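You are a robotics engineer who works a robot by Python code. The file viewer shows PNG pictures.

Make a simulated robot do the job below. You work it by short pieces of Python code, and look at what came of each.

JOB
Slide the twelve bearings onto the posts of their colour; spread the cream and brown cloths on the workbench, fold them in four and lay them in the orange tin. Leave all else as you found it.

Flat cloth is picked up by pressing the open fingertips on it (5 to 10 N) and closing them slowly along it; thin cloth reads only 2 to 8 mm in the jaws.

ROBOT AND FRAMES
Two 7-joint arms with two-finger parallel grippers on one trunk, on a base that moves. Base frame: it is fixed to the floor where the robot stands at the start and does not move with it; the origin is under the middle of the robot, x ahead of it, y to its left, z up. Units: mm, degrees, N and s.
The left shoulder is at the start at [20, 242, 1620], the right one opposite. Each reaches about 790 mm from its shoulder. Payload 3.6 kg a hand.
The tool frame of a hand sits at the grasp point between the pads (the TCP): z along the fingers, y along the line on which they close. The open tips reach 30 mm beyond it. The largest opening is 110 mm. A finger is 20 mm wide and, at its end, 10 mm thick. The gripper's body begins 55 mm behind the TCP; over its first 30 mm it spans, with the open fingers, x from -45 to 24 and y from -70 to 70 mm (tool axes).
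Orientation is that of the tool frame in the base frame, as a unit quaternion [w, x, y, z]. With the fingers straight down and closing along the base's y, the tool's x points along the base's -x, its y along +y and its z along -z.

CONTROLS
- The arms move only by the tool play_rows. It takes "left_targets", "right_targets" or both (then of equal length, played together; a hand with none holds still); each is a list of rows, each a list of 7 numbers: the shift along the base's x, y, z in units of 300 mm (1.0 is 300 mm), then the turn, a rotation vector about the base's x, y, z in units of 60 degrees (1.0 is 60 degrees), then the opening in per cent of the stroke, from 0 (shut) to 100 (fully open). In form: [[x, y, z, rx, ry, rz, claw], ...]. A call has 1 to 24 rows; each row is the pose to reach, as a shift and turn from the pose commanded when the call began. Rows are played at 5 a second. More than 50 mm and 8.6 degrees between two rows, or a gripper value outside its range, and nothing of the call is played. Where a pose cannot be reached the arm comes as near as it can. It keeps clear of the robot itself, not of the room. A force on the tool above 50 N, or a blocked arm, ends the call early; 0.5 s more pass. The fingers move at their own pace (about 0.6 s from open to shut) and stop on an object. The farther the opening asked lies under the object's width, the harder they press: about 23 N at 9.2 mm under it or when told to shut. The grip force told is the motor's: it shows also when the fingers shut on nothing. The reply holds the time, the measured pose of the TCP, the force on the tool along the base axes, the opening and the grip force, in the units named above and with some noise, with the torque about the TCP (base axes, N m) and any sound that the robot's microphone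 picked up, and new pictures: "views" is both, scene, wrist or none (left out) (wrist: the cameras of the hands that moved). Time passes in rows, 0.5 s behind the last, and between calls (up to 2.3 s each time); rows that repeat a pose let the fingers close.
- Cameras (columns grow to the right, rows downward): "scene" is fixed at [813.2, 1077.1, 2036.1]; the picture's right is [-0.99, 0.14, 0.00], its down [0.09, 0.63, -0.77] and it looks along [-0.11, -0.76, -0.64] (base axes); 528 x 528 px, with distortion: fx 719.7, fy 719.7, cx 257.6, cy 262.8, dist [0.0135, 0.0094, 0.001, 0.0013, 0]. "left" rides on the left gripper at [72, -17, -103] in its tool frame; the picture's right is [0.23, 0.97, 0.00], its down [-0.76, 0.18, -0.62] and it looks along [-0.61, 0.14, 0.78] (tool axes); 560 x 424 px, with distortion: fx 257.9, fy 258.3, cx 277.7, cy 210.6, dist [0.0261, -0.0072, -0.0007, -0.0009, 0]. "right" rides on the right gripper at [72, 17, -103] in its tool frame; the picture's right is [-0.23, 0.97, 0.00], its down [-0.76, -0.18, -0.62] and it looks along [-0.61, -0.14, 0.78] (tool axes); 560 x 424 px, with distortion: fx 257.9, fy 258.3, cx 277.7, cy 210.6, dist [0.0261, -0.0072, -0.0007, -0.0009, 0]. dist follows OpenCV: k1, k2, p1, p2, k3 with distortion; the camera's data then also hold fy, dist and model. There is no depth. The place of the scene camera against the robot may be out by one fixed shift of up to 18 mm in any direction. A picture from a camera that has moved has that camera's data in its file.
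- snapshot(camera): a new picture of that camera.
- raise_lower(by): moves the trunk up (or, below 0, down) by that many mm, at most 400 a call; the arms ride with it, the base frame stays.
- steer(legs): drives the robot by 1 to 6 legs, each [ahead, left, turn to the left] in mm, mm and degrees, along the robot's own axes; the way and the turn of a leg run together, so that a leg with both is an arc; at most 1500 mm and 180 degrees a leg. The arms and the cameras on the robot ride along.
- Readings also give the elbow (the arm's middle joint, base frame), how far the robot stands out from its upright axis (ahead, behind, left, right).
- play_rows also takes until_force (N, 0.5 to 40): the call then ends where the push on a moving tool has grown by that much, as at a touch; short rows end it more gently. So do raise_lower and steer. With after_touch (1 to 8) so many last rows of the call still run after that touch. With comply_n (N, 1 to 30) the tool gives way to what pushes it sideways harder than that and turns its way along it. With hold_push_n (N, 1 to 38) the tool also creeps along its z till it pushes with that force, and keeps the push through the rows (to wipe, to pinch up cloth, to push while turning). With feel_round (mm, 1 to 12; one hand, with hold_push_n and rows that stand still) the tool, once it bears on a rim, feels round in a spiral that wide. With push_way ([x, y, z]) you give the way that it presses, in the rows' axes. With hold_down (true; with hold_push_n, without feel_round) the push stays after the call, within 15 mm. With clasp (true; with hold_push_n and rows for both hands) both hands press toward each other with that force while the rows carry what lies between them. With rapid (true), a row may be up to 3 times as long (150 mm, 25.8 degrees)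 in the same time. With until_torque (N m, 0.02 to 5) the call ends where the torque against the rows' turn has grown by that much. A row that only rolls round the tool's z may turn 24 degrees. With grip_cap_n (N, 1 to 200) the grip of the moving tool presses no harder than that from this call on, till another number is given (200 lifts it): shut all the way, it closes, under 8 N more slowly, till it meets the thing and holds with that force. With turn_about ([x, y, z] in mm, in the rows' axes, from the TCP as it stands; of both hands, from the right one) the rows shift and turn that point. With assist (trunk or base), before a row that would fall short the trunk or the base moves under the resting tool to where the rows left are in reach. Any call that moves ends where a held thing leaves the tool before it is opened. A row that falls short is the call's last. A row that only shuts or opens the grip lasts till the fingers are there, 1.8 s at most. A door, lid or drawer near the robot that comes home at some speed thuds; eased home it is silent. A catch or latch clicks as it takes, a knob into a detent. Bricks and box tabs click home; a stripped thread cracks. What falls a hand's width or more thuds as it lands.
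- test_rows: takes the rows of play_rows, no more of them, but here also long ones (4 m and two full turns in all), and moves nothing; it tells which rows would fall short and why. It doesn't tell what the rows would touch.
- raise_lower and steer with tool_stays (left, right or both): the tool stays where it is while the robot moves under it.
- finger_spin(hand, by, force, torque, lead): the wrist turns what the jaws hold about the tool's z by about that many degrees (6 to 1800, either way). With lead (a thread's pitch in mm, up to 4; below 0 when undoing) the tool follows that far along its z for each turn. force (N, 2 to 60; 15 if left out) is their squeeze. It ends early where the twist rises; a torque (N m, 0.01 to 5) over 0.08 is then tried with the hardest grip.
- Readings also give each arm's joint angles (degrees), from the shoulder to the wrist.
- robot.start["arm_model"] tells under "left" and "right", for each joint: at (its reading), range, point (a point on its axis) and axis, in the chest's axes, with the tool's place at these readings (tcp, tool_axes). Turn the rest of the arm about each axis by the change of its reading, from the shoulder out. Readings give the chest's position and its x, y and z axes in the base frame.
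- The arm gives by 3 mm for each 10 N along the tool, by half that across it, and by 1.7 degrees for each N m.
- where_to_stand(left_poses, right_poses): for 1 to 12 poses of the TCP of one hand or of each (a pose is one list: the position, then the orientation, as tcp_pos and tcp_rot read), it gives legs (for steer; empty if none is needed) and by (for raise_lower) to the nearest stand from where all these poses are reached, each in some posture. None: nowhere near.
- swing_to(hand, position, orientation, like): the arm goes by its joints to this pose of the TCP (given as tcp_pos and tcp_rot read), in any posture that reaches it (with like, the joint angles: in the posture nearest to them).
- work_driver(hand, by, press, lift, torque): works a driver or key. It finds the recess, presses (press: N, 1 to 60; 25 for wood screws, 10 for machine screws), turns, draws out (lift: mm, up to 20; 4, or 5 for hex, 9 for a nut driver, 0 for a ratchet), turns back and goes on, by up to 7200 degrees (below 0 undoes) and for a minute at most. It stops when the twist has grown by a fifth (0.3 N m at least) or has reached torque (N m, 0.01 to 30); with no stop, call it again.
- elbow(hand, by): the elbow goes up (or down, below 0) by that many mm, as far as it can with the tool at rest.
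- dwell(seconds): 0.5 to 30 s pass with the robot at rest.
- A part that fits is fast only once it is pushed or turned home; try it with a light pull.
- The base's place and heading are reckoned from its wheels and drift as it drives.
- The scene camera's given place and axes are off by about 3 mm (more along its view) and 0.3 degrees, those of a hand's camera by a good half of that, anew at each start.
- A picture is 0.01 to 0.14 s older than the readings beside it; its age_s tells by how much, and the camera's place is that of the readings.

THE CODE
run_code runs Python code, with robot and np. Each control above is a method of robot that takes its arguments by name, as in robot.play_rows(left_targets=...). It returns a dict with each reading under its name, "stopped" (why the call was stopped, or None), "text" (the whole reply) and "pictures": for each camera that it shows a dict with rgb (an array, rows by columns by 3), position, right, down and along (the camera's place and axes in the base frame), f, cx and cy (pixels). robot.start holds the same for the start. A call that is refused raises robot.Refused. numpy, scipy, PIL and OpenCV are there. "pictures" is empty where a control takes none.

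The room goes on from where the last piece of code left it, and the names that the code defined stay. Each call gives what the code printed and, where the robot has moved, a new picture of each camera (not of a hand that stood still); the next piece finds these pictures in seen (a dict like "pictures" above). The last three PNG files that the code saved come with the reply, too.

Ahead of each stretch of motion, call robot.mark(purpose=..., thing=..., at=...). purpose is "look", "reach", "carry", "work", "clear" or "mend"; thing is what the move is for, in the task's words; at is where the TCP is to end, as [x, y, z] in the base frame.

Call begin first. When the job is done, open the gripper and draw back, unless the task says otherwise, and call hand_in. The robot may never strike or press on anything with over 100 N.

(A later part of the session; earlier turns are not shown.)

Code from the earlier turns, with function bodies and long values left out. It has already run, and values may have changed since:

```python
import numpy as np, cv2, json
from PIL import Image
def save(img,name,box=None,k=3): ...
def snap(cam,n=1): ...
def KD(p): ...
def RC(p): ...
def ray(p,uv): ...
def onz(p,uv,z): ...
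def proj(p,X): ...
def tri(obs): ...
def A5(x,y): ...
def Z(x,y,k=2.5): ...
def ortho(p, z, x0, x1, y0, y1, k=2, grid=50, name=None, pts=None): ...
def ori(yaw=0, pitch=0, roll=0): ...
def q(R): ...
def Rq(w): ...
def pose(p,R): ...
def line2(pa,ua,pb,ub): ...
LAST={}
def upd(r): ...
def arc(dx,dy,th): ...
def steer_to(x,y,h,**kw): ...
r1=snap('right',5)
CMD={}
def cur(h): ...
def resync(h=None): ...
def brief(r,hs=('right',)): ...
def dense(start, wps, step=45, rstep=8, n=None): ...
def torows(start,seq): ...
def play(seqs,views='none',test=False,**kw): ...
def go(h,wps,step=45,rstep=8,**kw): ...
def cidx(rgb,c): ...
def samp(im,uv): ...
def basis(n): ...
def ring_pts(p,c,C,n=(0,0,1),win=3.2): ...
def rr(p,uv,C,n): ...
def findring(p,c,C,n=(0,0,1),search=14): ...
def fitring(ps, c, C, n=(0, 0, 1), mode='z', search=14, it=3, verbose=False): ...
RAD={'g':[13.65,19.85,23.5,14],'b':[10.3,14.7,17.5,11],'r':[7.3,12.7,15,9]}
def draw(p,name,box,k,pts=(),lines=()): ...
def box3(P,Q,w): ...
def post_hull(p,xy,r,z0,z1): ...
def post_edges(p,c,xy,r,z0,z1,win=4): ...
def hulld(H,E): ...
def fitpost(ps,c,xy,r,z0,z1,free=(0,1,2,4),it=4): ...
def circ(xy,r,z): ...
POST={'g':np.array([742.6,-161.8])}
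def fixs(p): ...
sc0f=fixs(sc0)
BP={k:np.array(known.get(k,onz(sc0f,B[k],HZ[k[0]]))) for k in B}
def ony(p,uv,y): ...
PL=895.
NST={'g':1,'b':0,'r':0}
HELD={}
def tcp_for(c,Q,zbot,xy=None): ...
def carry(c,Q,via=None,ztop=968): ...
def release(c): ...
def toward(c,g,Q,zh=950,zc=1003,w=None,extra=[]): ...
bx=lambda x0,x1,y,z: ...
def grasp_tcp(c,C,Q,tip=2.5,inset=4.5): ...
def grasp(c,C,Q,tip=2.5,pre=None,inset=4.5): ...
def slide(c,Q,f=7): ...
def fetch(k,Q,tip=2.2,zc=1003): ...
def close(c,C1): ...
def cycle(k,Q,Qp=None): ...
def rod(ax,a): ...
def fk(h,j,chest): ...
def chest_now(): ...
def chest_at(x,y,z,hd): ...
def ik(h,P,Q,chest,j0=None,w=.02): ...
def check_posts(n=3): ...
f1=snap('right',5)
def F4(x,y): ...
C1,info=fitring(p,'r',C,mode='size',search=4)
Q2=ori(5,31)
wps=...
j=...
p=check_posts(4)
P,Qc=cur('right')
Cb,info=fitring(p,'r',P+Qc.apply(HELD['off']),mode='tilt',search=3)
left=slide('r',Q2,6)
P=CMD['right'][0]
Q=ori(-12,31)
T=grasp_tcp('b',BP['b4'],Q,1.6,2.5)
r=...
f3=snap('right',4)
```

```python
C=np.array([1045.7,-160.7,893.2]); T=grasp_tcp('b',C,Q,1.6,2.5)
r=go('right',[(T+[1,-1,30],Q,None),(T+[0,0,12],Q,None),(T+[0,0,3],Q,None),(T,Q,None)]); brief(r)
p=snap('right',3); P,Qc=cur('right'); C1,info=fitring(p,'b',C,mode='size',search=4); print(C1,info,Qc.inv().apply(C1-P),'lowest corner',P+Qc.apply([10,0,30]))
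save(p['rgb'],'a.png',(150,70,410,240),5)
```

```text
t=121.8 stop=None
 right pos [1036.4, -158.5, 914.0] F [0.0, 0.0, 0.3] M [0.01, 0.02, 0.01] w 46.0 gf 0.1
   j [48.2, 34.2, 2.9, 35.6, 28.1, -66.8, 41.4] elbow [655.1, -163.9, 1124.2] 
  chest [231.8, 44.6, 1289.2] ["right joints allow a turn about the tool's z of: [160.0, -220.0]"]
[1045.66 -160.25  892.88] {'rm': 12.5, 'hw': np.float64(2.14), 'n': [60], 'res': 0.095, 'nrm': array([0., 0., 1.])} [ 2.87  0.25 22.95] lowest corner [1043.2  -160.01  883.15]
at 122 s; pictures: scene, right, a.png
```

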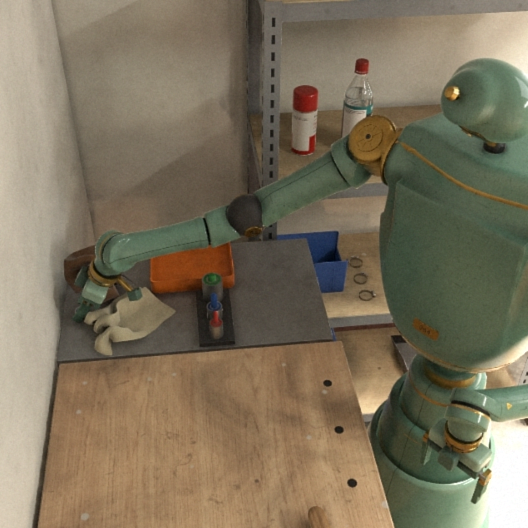

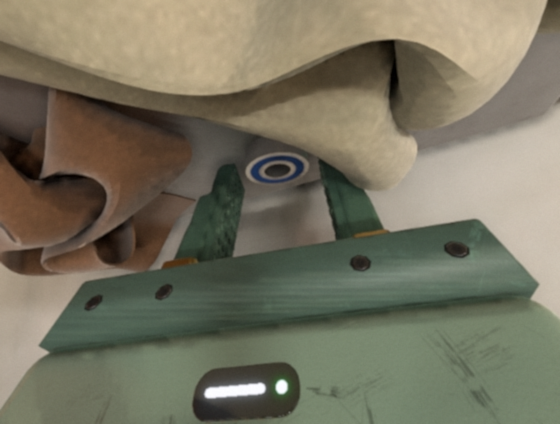

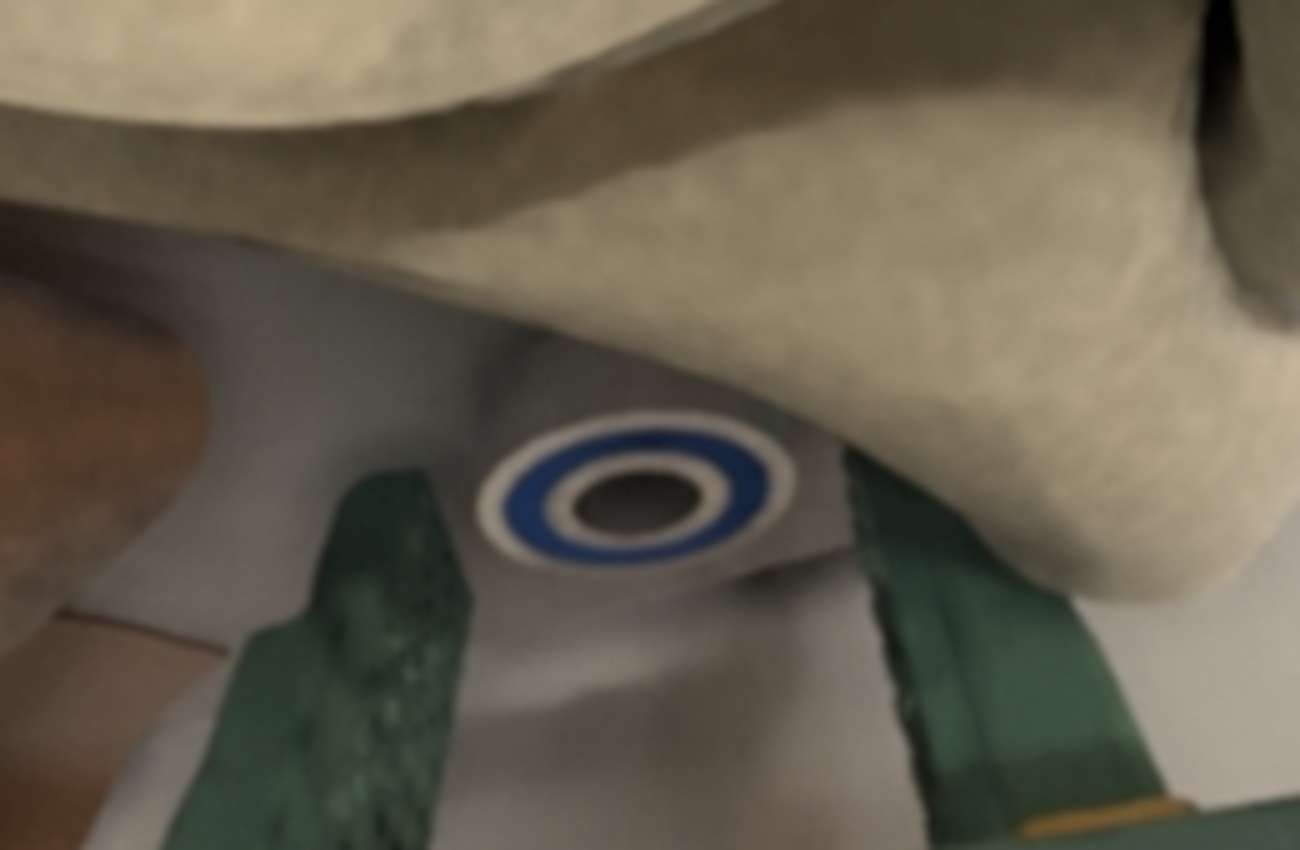

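```python
close('b',C1)
P=CMD['right'][0]; Q2=ori(0,31); T=tcp_for('b',Q2,972)
robot.mark(purpose='carry',thing='blue bearing to the blue post',at=[float(a) for a in tcp_for('b',Q2,PL+33)])
r=go('right',[(P+[0,-2,25],Q,None),(P+[-8,-2,78],Q,None),([960,-135,1012],ori(-6,31),None),(T+[25,-3,8],Q2,None),(T+[2,0,2],Q2,None),(T,Q2,None)]); brief(r)
p=check_posts(4); P,Qc=cur('right')
Cb,info=fitring(p,'b',P+Qc.apply(HELD['off']),mode='tilt',search=3); print(Cb,info,Qc.inv().apply(Cb-P),POST['b'])
```

```text
grip 33.5 22.7 [0.0, -0.2, 0.0] in tool [ 2.2  -0.1  23.33] 12.6 0.09
t=125.5 stop=None
 right pos [732.6, -96.9, 1004.5] F [0.3, 0.1, -0.4] M [-0.02, 0.03, 0.0] w 33.5 gf 22.7
   j [0.7, 8.6, 22.0, 136.8, 51.8, -136.1, 68.5] elbow [431.1, -180.0, 980.0] 
  chest [231.7, 44.5, 1289.2] ["right joints allow a turn about the tool's z of: [40.0, -290.0]"]
g [-0.67 -0.22] 16.84 [43] 0.065
b [ 0.39 -0.34] 12.54 [41] 0.044
r [ 0.04 -0.19] 10.12 [47] 0.058
held at [742.71 -97.02 983.36]
[742.65 -96.78 983.57] {'rm': 12.5, 'hw': np.float64(2.19), 'n': [60], 'res': 0.066, 'nrm': array([-0.02, -0.  ,  1.  ])} [ 2.16  0.14 23.12] [743.23 -96.14]
at 126 s; pictures: scene, right, a.png
```

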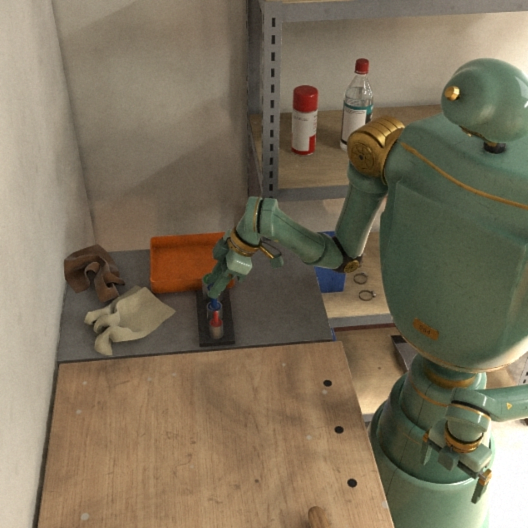

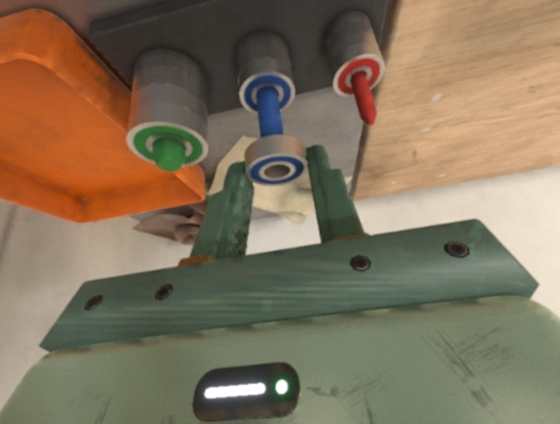

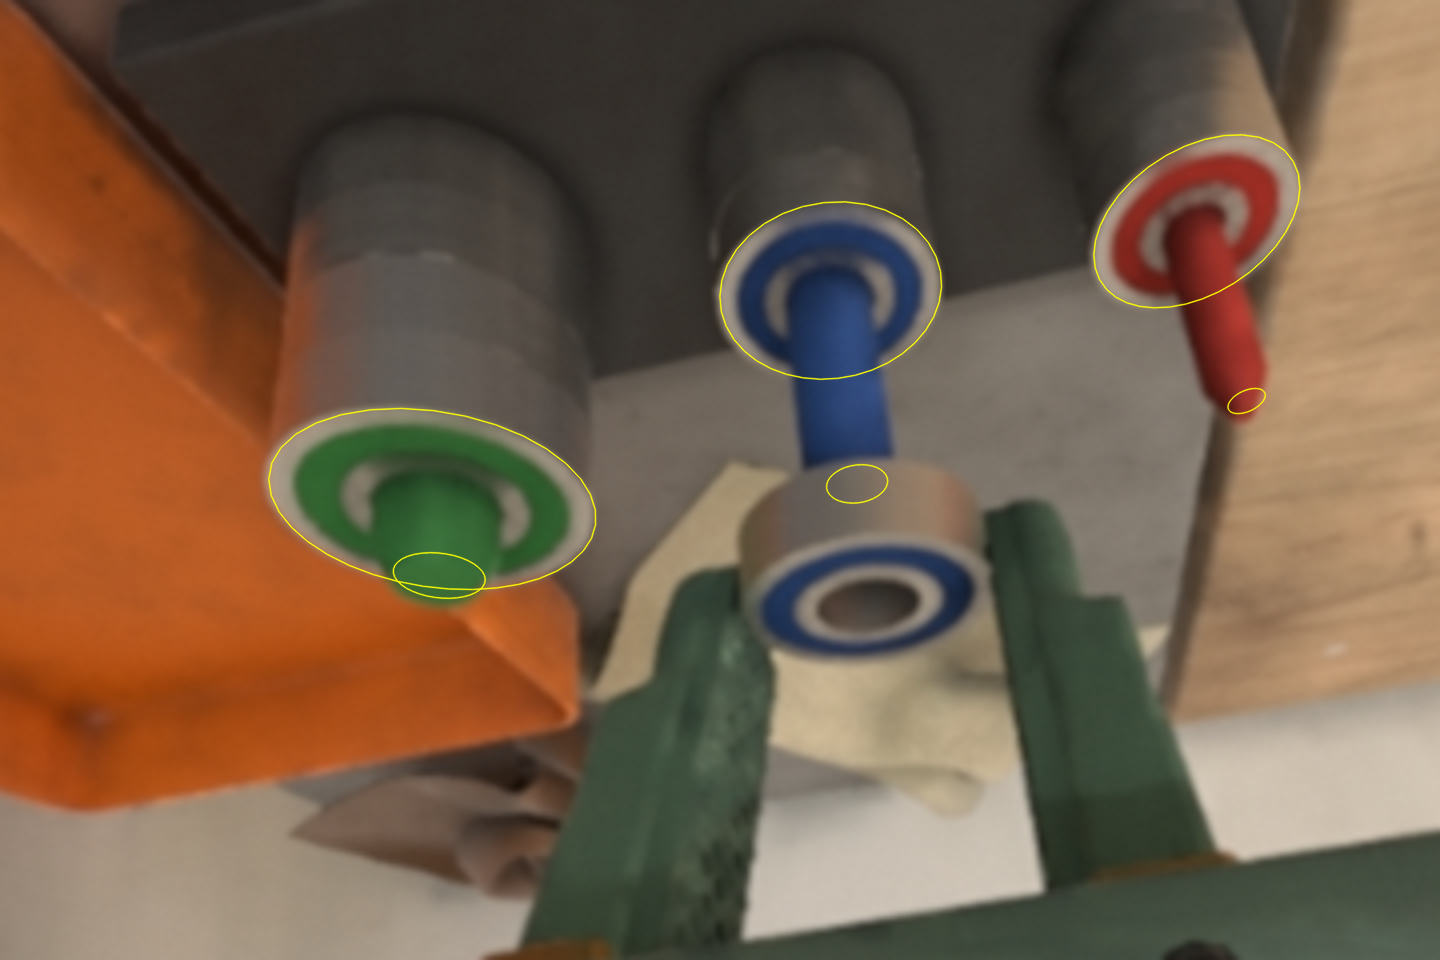

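```python
POST['b']+=[.4,-.3]
left=slide('b',Q2,6); assert left<2.5
P,Qc,w=CMD['right']; robot.mark(purpose='clear',thing='blue bearing',at=[float(P[0]),float(P[1]),1005.])
r=go('right',[(None,None,43)]); NST['b']+=1; print(NST)
sc1=fixs(snap('scene',12))
save(sc1['rgb'],'a.png',(55,235,195,365),9)
a=ortho(r1,890,800,1110,-420,0,2,50); b=ortho(f1,890,800,1110,-420,0,2,50); c=ortho(sc0f,890,800,1110,-420,0,2,50); d=ortho(f3,890,800,1110,-420,0,2,50)
Image.fromarray(np.vstack([np.hstack([a,b]),np.hstack([c,d])])).save('b.png')
save(f3['rgb'],'c.png',(0,0,260,240),5)
```

```text
t=127.9 stop=None
 right pos [734.0, -97.1, 961.1] F [2.5, -0.9, 0.7] M [0.04, -0.08, 0.02] w 33.5 gf 23.3
   j [-6.4, 11.8, 18.5, 132.0, 42.8, -118.8, 64.5] elbow [410.1, -214.8, 985.0] 
  chest [231.9, 44.4, 1289.2] ["right joints allow a turn about the tool's z of: [40.0, -290.0]"]
left to go 1.0
{'g': 4, 'b': 4, 'r': 4}
at 129 s; pictures: scene, right, a.png, b.png, c.png
```

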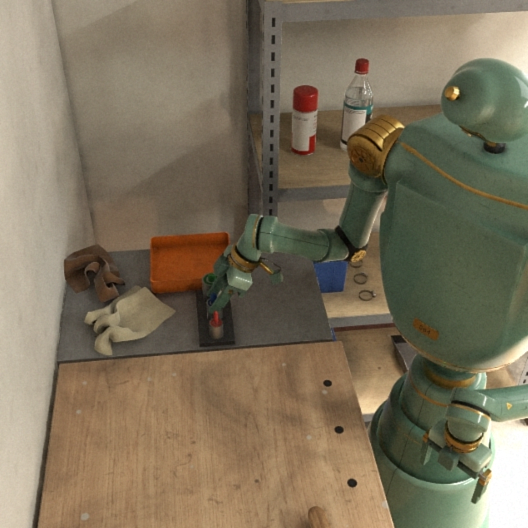

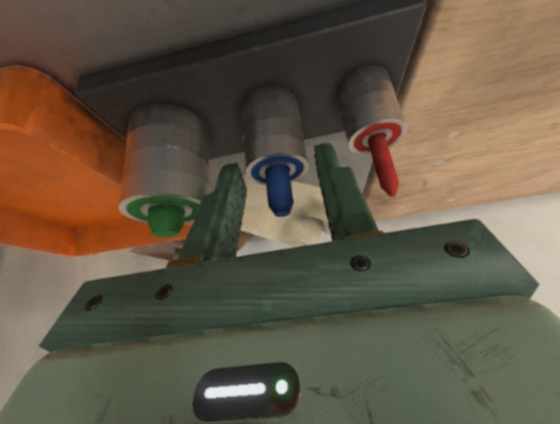

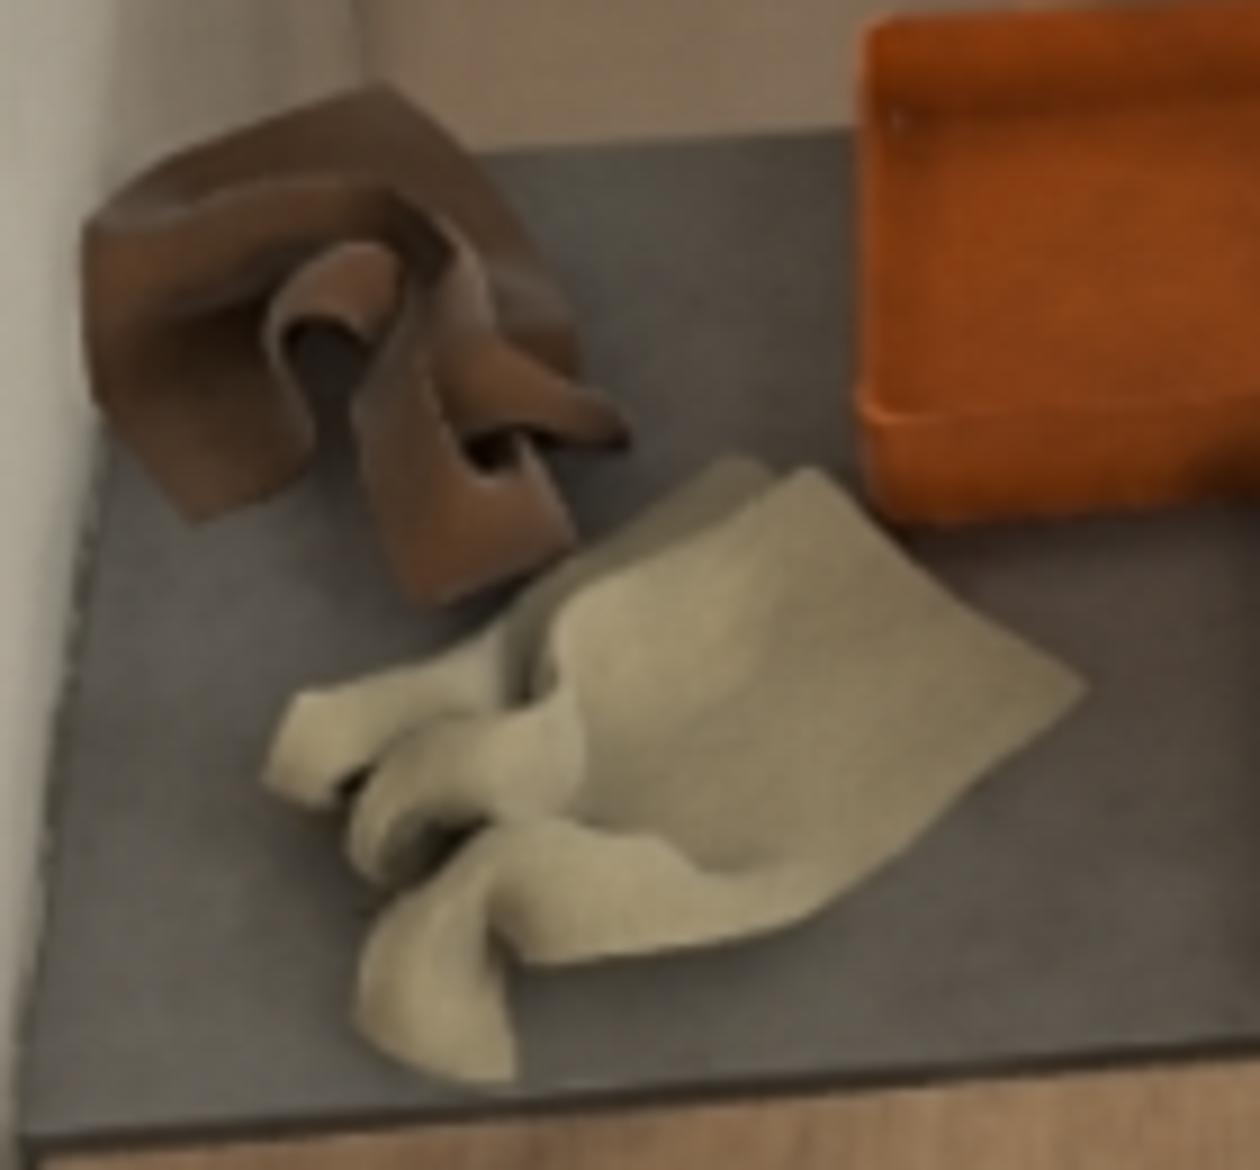

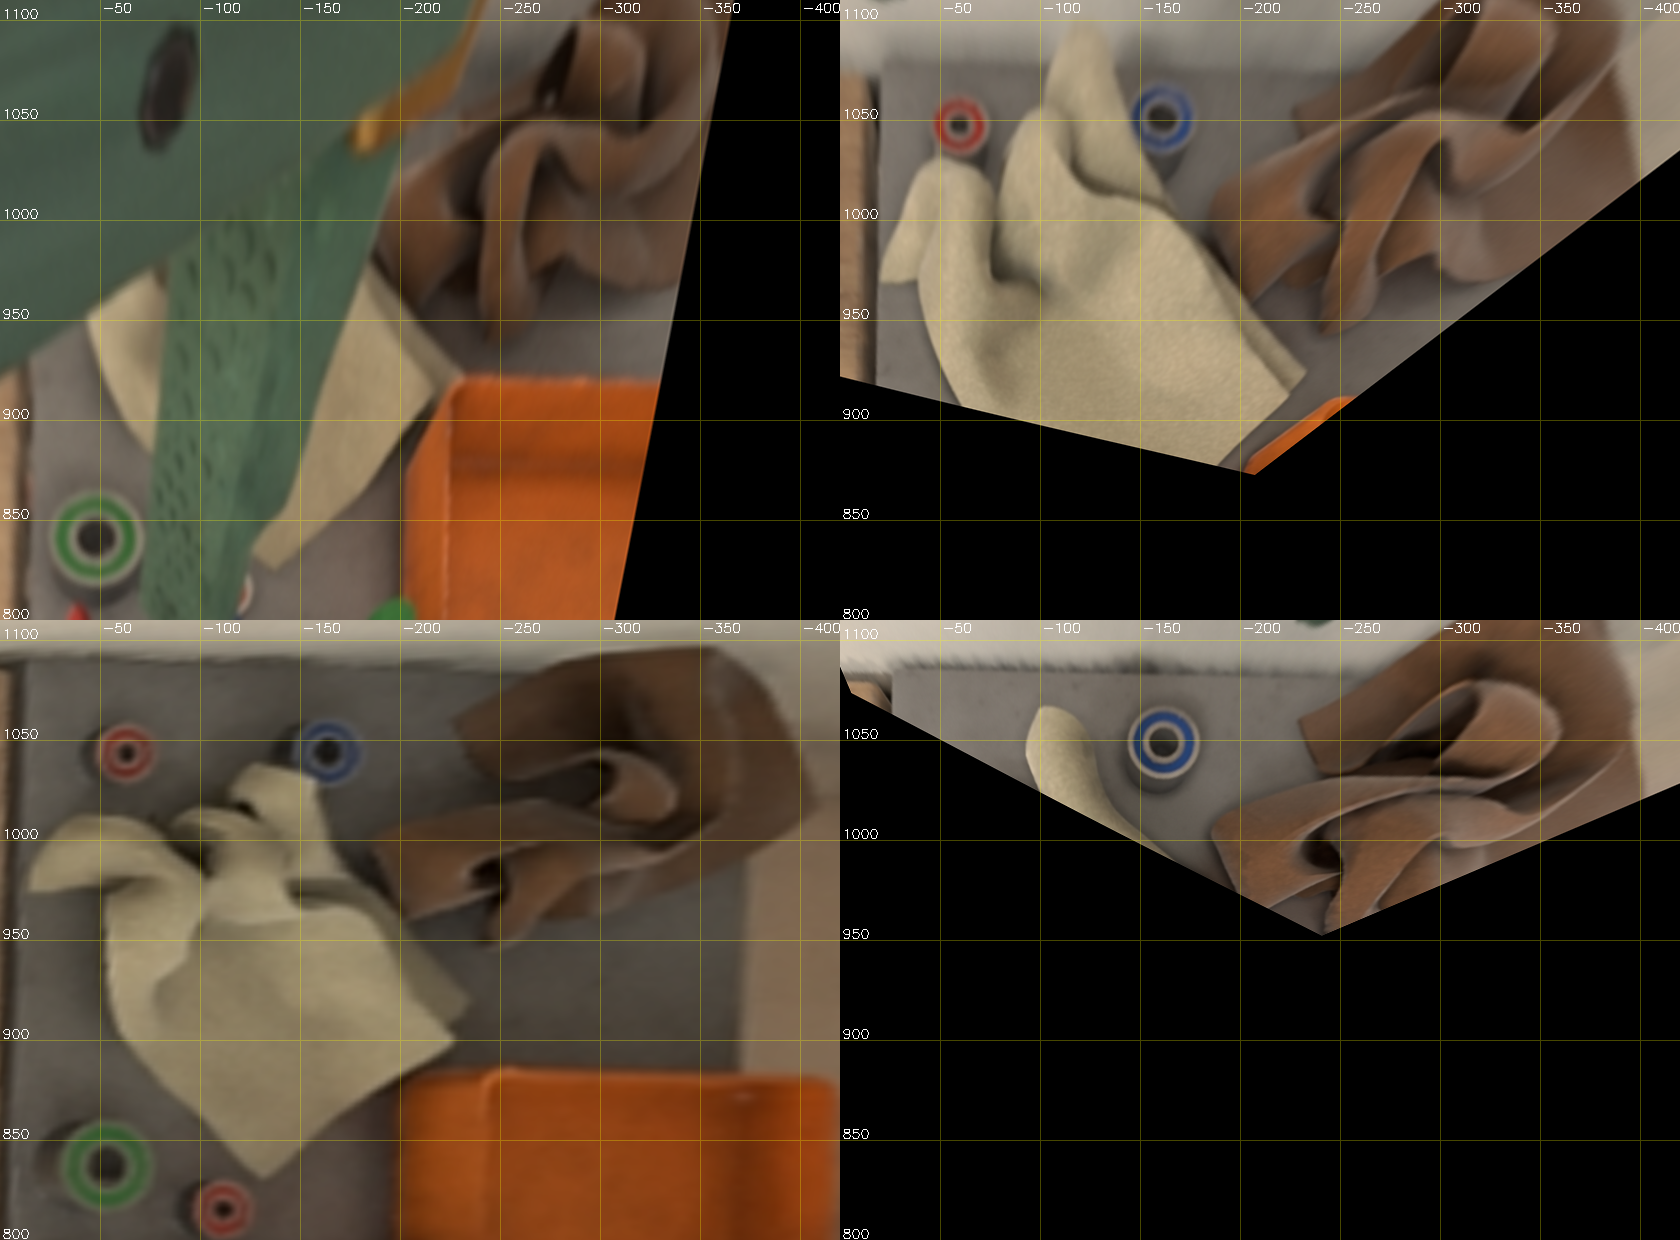

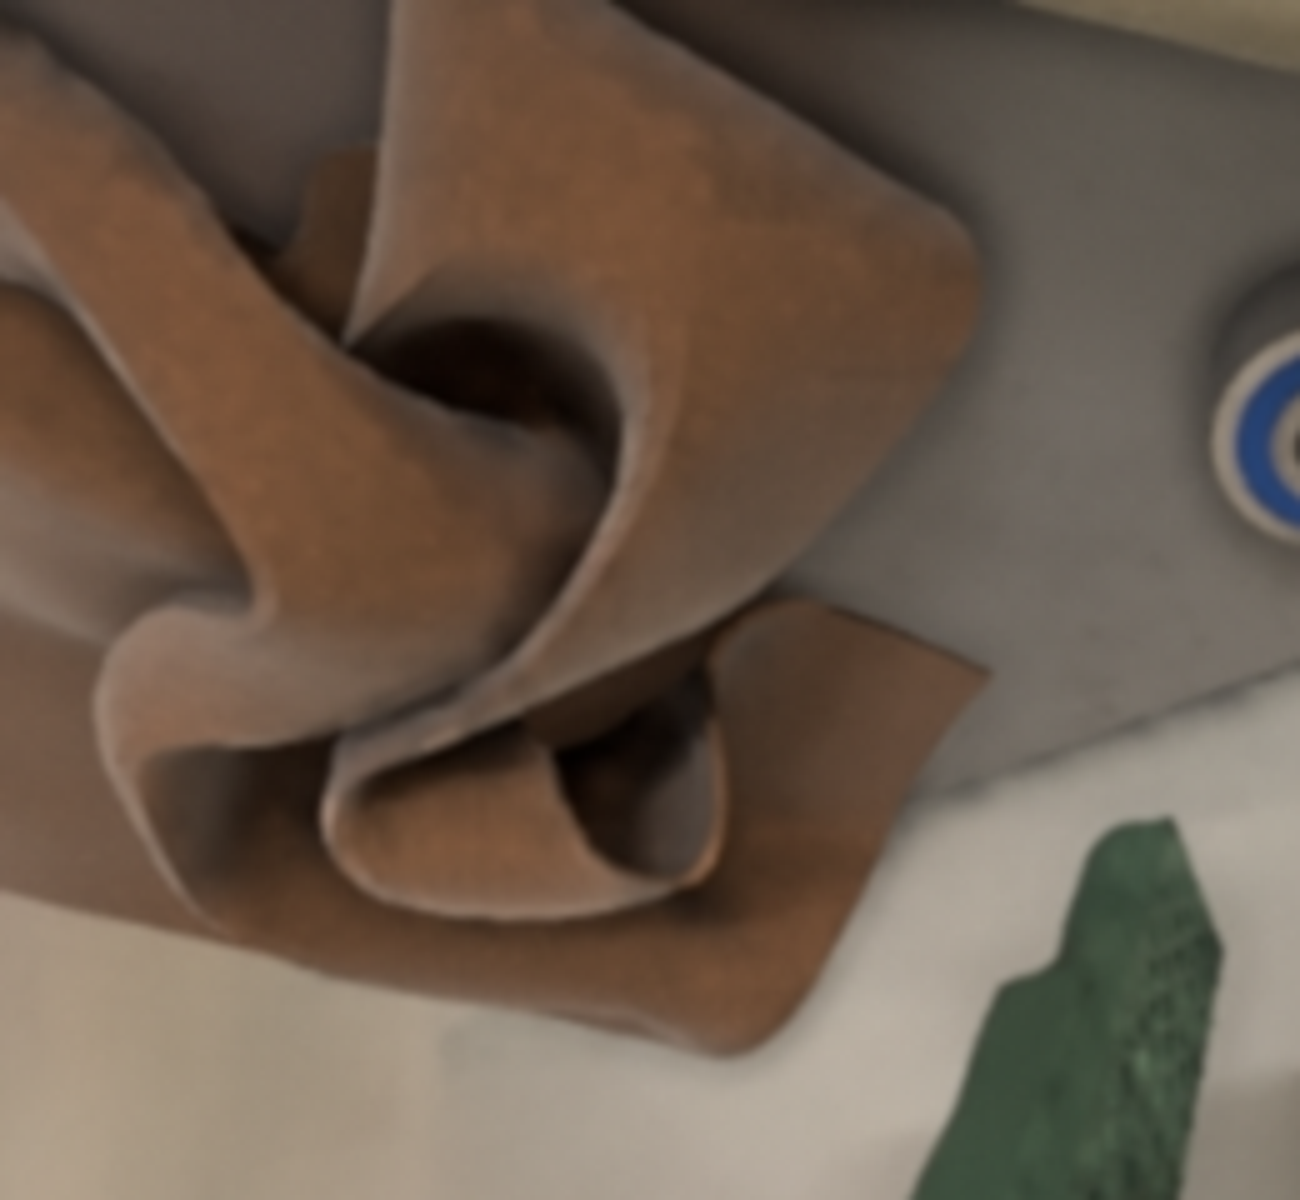

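```python
P,Qc,w=CMD['right']
wps=[([P[0],P[1],1005],None,None),([800,-115,1012],ori(0,24),36),([850,-134,985],ori(0,6),32),([853,-138,950],ori(0,0),32)]
j=LAST['right_joint angles']
for s in dense(CMD['right'],wps+[([853,-138,912],None,None)]):
    j,e,pts=ik('right',s[0],s[1],chest_now(),j); print(s[0].round(),round(e,1),j.round(),pts[3].round())
go('right',wps+[([853,-138,912],None,None)],test=True)
robot.mark(purpose='reach',thing='cream cloth',at=[853,-138,912])
r=go('right',wps); brief(r)
c1=snap('right',4); ortho(c1,882,790,950,-230,-50,6,10,'a.png');
```

```text
[ 734.  -96. 1005.] 0.0 [   1.    8.   22.  137.   51. -136.   67.] [ 430. -175.  979.]
[ 767. -106. 1008.] 0.0 [   9.    9.   26.  129.   57. -143.   67.] [ 469. -158.  985.]
[ 800. -115. 1012.] 0.0 [  16.   11.   29.  120.   61. -148.   67.] [ 505. -147.  997.]
[ 817. -121. 1003.] 0.0 [  22.   11.   32.  112.   64. -155.   68.] [ 529. -130. 1007.]
[ 833. -128.  994.] 0.0 [  28.   11.   34.  103.   66. -160.   68.] [ 552. -117. 1021.]
[ 850. -134.  985.] 0.0 [  35.   11.   39.   93.   59. -161.   62.] [ 576.  -96. 1040.]
[ 853. -138.  950.] 0.0 [  34.   14.   37.   84.   58. -156.   61.] [ 582. -115. 1042.]
[ 853. -138.  912.] 0.0 [  29.   17.   32.   79.   55. -141.   55.] [ 572. -140. 1033.]
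TEST 8 every row is in reach
t=130.7 stop=None
 right pos [853.1, -138.2, 950.1] F [-0.1, -0.2, 0.0] M [0.0, -0.01, 0.0] w 33.1 gf 0.1
   j [32.5, 16.5, 33.9, 83.8, 64.2, -157.0, 65.1] elbow [582.0, -128.0, 1040.0] 
  chest [231.7, 45.0, 1288.8] ["right joints allow a turn about the tool's z of: [190.0, -250.0]"]
at 131 s; pictures: scene, right, a.png
```

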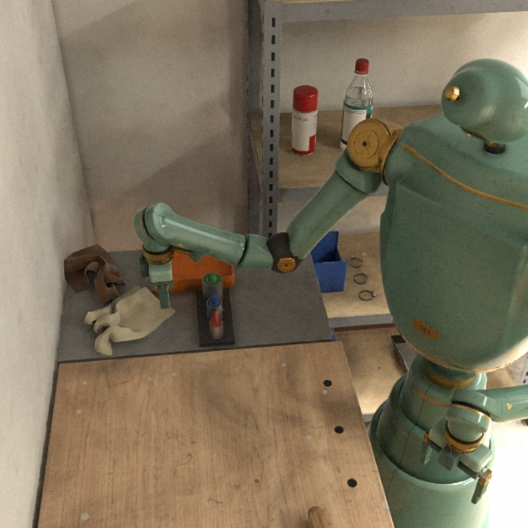

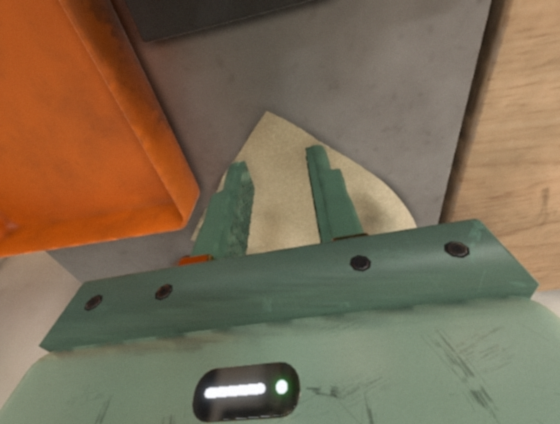

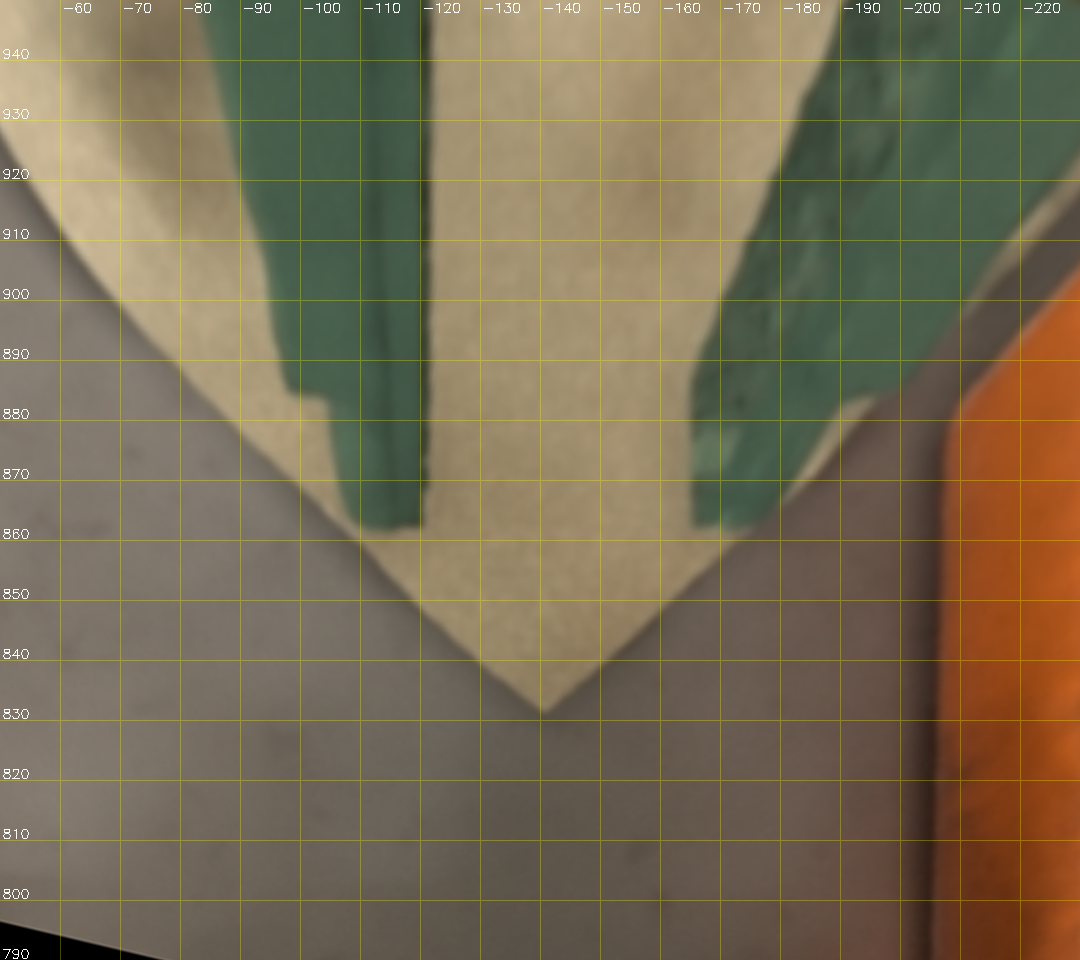

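```python
r=go('right',[([853,-139.5,924],None,None)])
r=go('right',[([853,-139.5,903],None,None,4)],until_force=4); brief(r)
p=snap('right',2); save(p['rgb'],'a.png',(150,70,410,260),4)
P,Qc,w=CMD['right']
r=play({'right':[(P,Qc,a) for a in (32,32,27,22,17,12,7,2,0,0)]},hold_push_n=7); CMD['right'][2]=0; brief(r)
p=snap('right',2); save(p['rgb'],'b.png',(150,70,410,260),4)
```

```text
t=132.8 stop=stopped in row 5 (right hand): the force on the tool changed by as much as was asked; the commanded pose now lies on the row's line, as far along as the tool got
 right pos [853.5, -139.0, 913.7] F [0.3, -0.4, 1.1] M [0.04, -0.01, 0.0] w 30.4 gf 0.4
   j [27.5, 20.3, 28.4, 79.7, 60.6, -141.4, 58.8] elbow [571.9, -156.2, 1033.8] 
  chest [231.5, 44.6, 1289.0] ["right joints allow a turn about the tool's z of: [190.0, -240.0]", "stopped in row 5 (right hand): the force on the tool changed by as much as was asked; the commanded pose now lies on the row's line, as far along as the tool got"]
t=144.9 stop=None
 right pos [853.1, -139.5, 913.5] F [0.3, -0.4, 7.5] M [-0.01, -0.05, -0.01] w 0.0 gf 4.9
   j [27.2, 20.3, 28.4, 79.9, 60.4, -140.9, 58.6] elbow [572.0, -156.9, 1033.1] 
  chest [231.0, 44.7, 1289.1] ["right joints allow a turn about the tool's z of: [190.0, -240.0]"]
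at 145 s; pictures: scene, right, a.png, b.png
```

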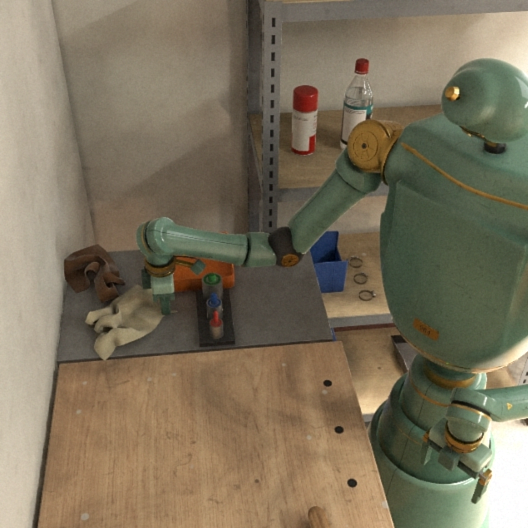

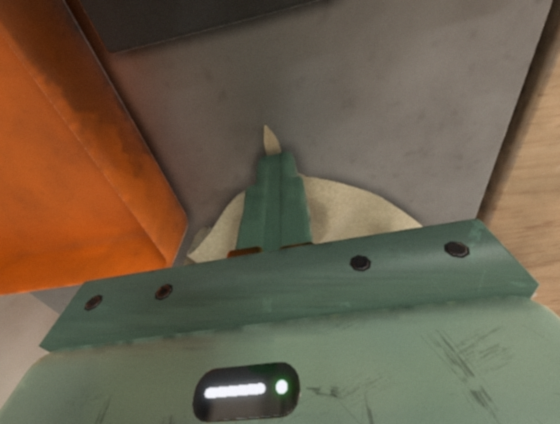

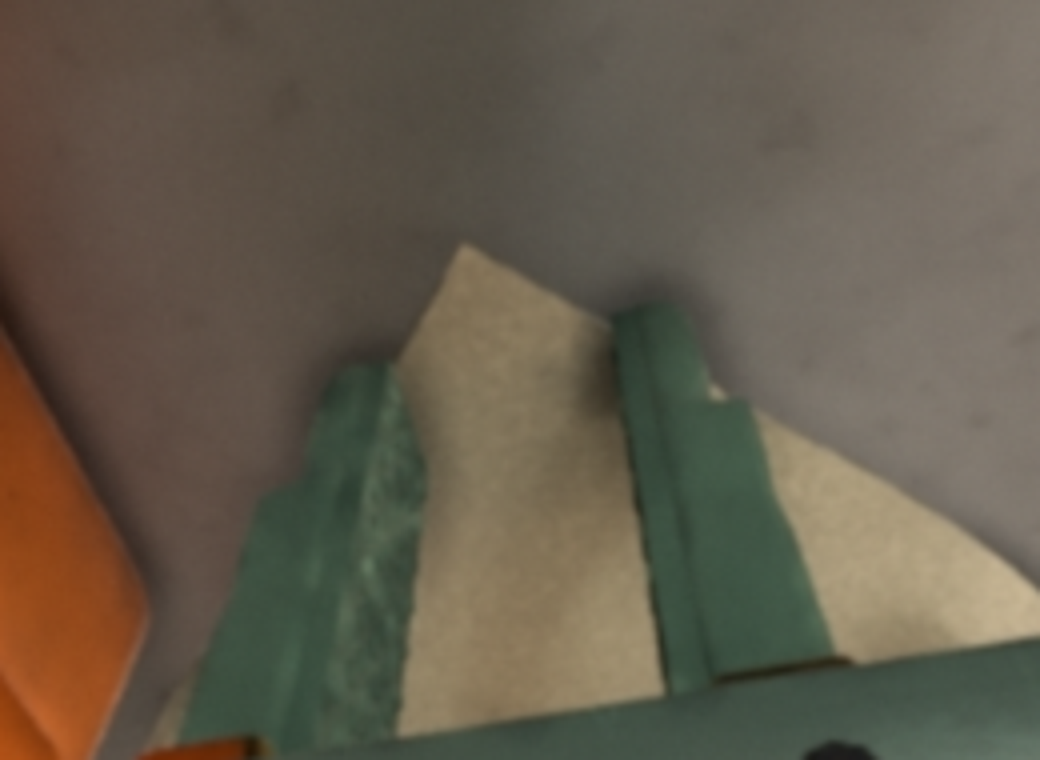

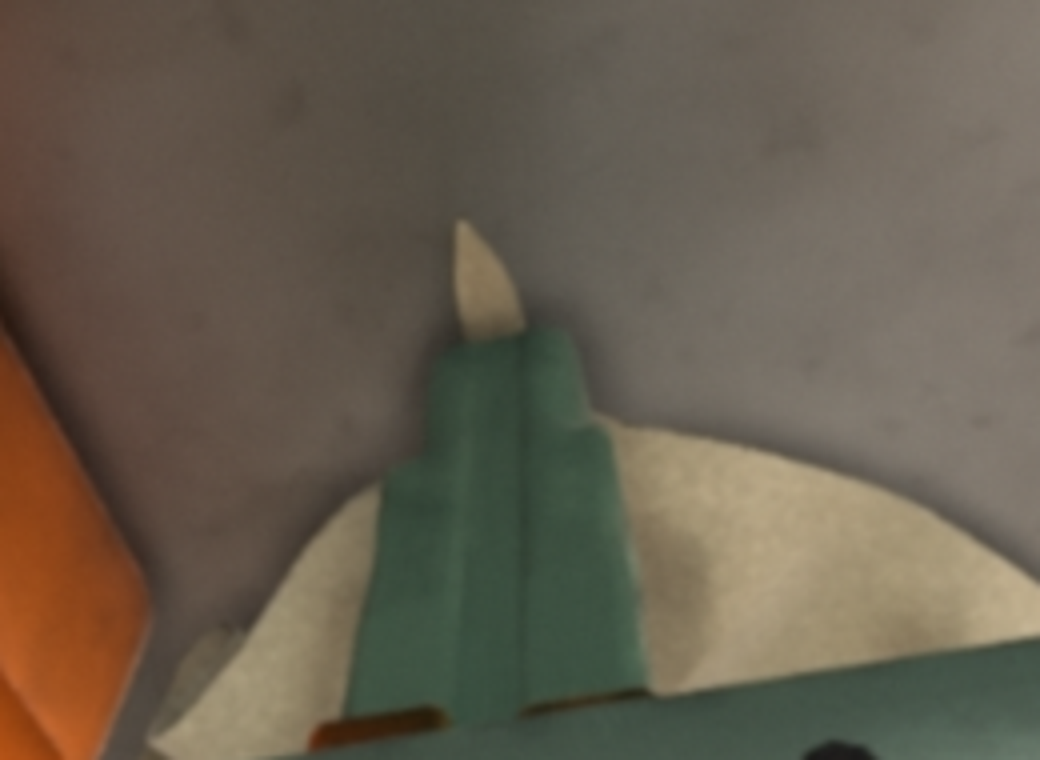

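```python
robot.mark(purpose='carry',thing='cream cloth to the workbench',at=[700,200,1200])
wps=[([856,-139,940],ori(0,2),0,15),([885,-125,1020],ori(5,22),0,30),([900,-90,1130],ori(10,42),0,35)]
go('right',wps,test=True)
r=go('right',wps); brief(r)
s=snap('scene',4); save(s['rgb'],'a.png',(40,130,260,380),5)
```

```text
TEST 9 every row is in reach
t=147.9 stop=None
 right pos [899.4, -90.2, 1126.0] F [-0.2, -0.1, 0.0] M [0.01, -0.03, 0.02] w 0.0 gf 4.4
   j [31.0, 24.0, 23.0, 111.4, 57.8, -130.3, 51.6] elbow [592.0, -161.2, 1049.9] 
  chest [231.7, 44.5, 1289.2] ["right joints allow a turn about the tool's z of: [290.0, -250.0]"]
at 148 s; pictures: scene, right, a.png
```

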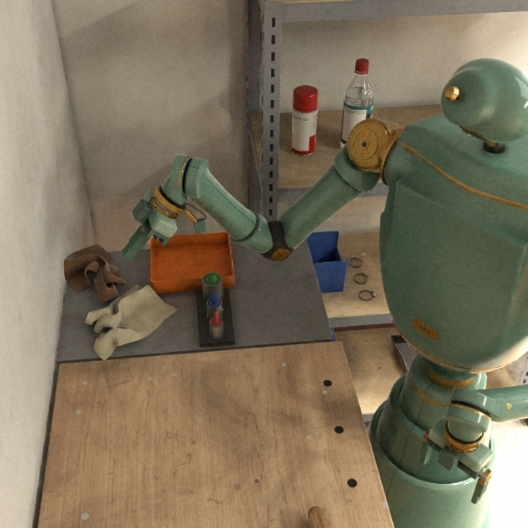

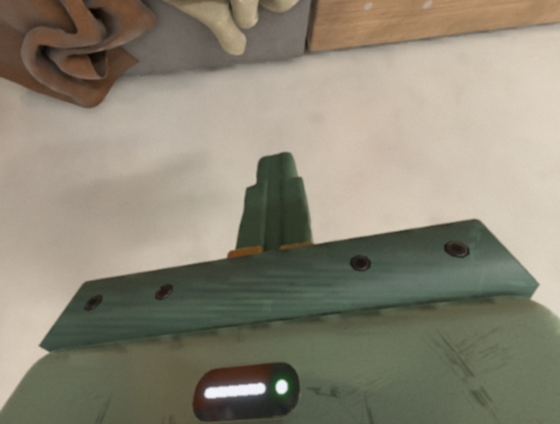

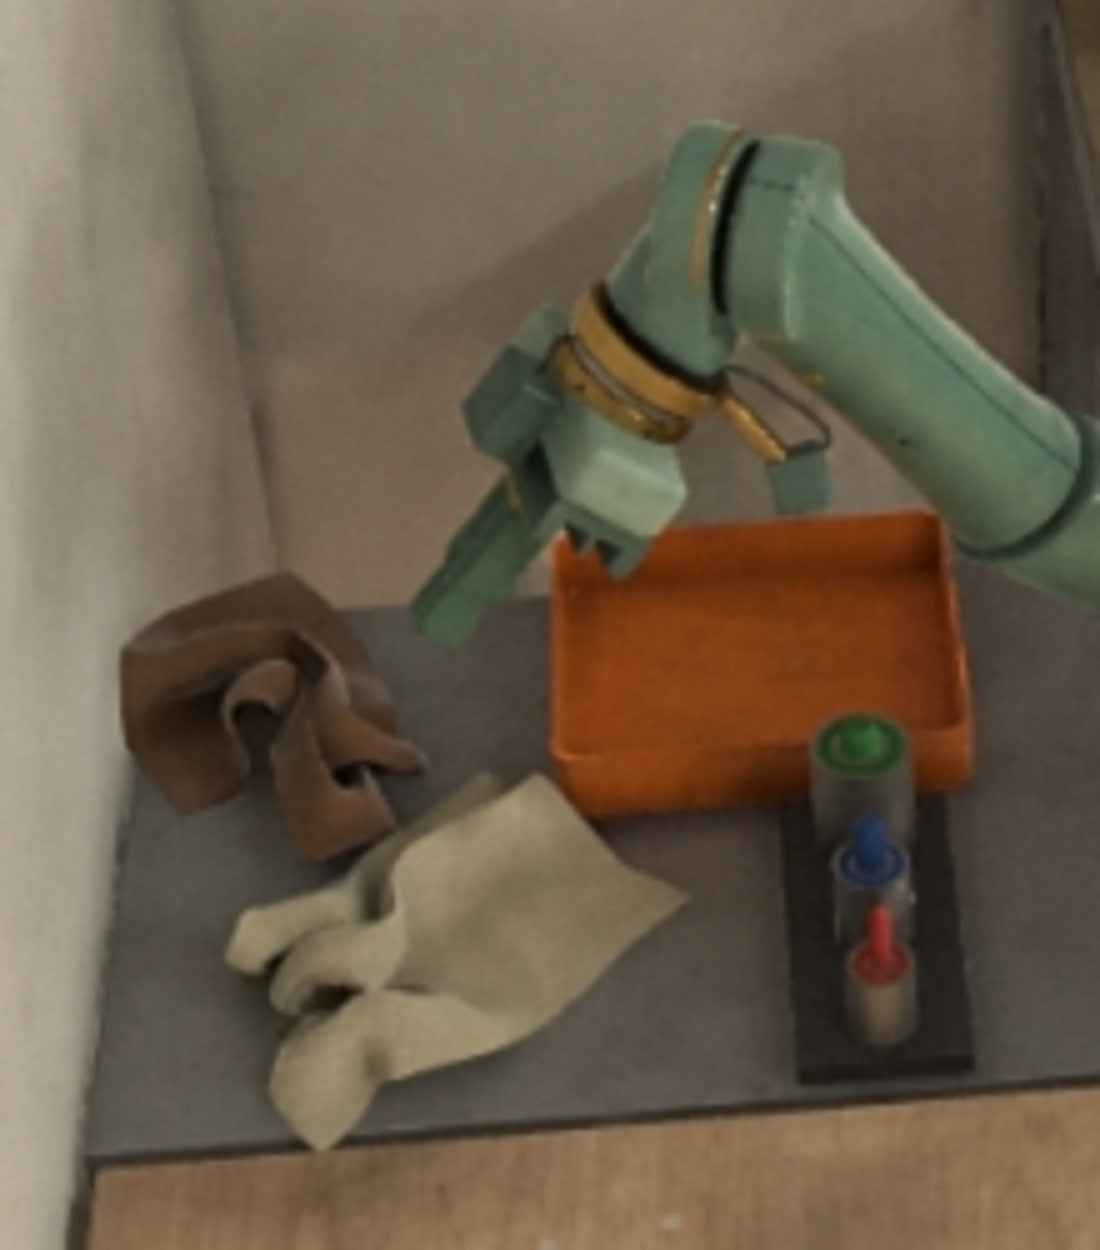

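```python
sc2=fixs(snap('scene',8))
def T5(x,y): return np.array([40+x/5-.5,130+y/5-.5])
print(onz(sc2,T5(690,899),886),onz(sc2,T5(535,1025),884),onz(sc2,T5(542,774),895))
robot.mark(purpose='mend',thing='cream cloth',at=[862,-120,913])
wps=[([875,-108,1030],ori(-15,20),40),([862,-120,975],ori(-38,3),50),([862,-120,955],ori(-45,0),50)]
go('right',wps+[([862,-120,912],None,None)],test=True)
r=go('right',wps); brief(r)
c2=snap('right',4); ortho(c2,884,790,950,-230,-50,6,10,'a.png');
```

```text
[ 825.91 -139.74  886.  ] [899.04 -70.12 884.  ] [ 890.91 -226.86  895.  ]
TEST 11 every row is in reach
t=150.5 stop=None
 right pos [861.7, -120.0, 951.3] F [0.2, -0.4, 0.4] M [0.04, 0.02, 0.02] w 50.3 gf 0.1
   j [40.9, 8.3, 42.7, 80.6, 40.2, -148.5, 93.8] elbow [590.1, -72.9, 1057.0] 
  chest [231.6, 44.7, 1289.6] ["right joints allow a turn about the tool's z of: [140.0, -290.0]"]
at 151 s; pictures: scene, right, a.png
```

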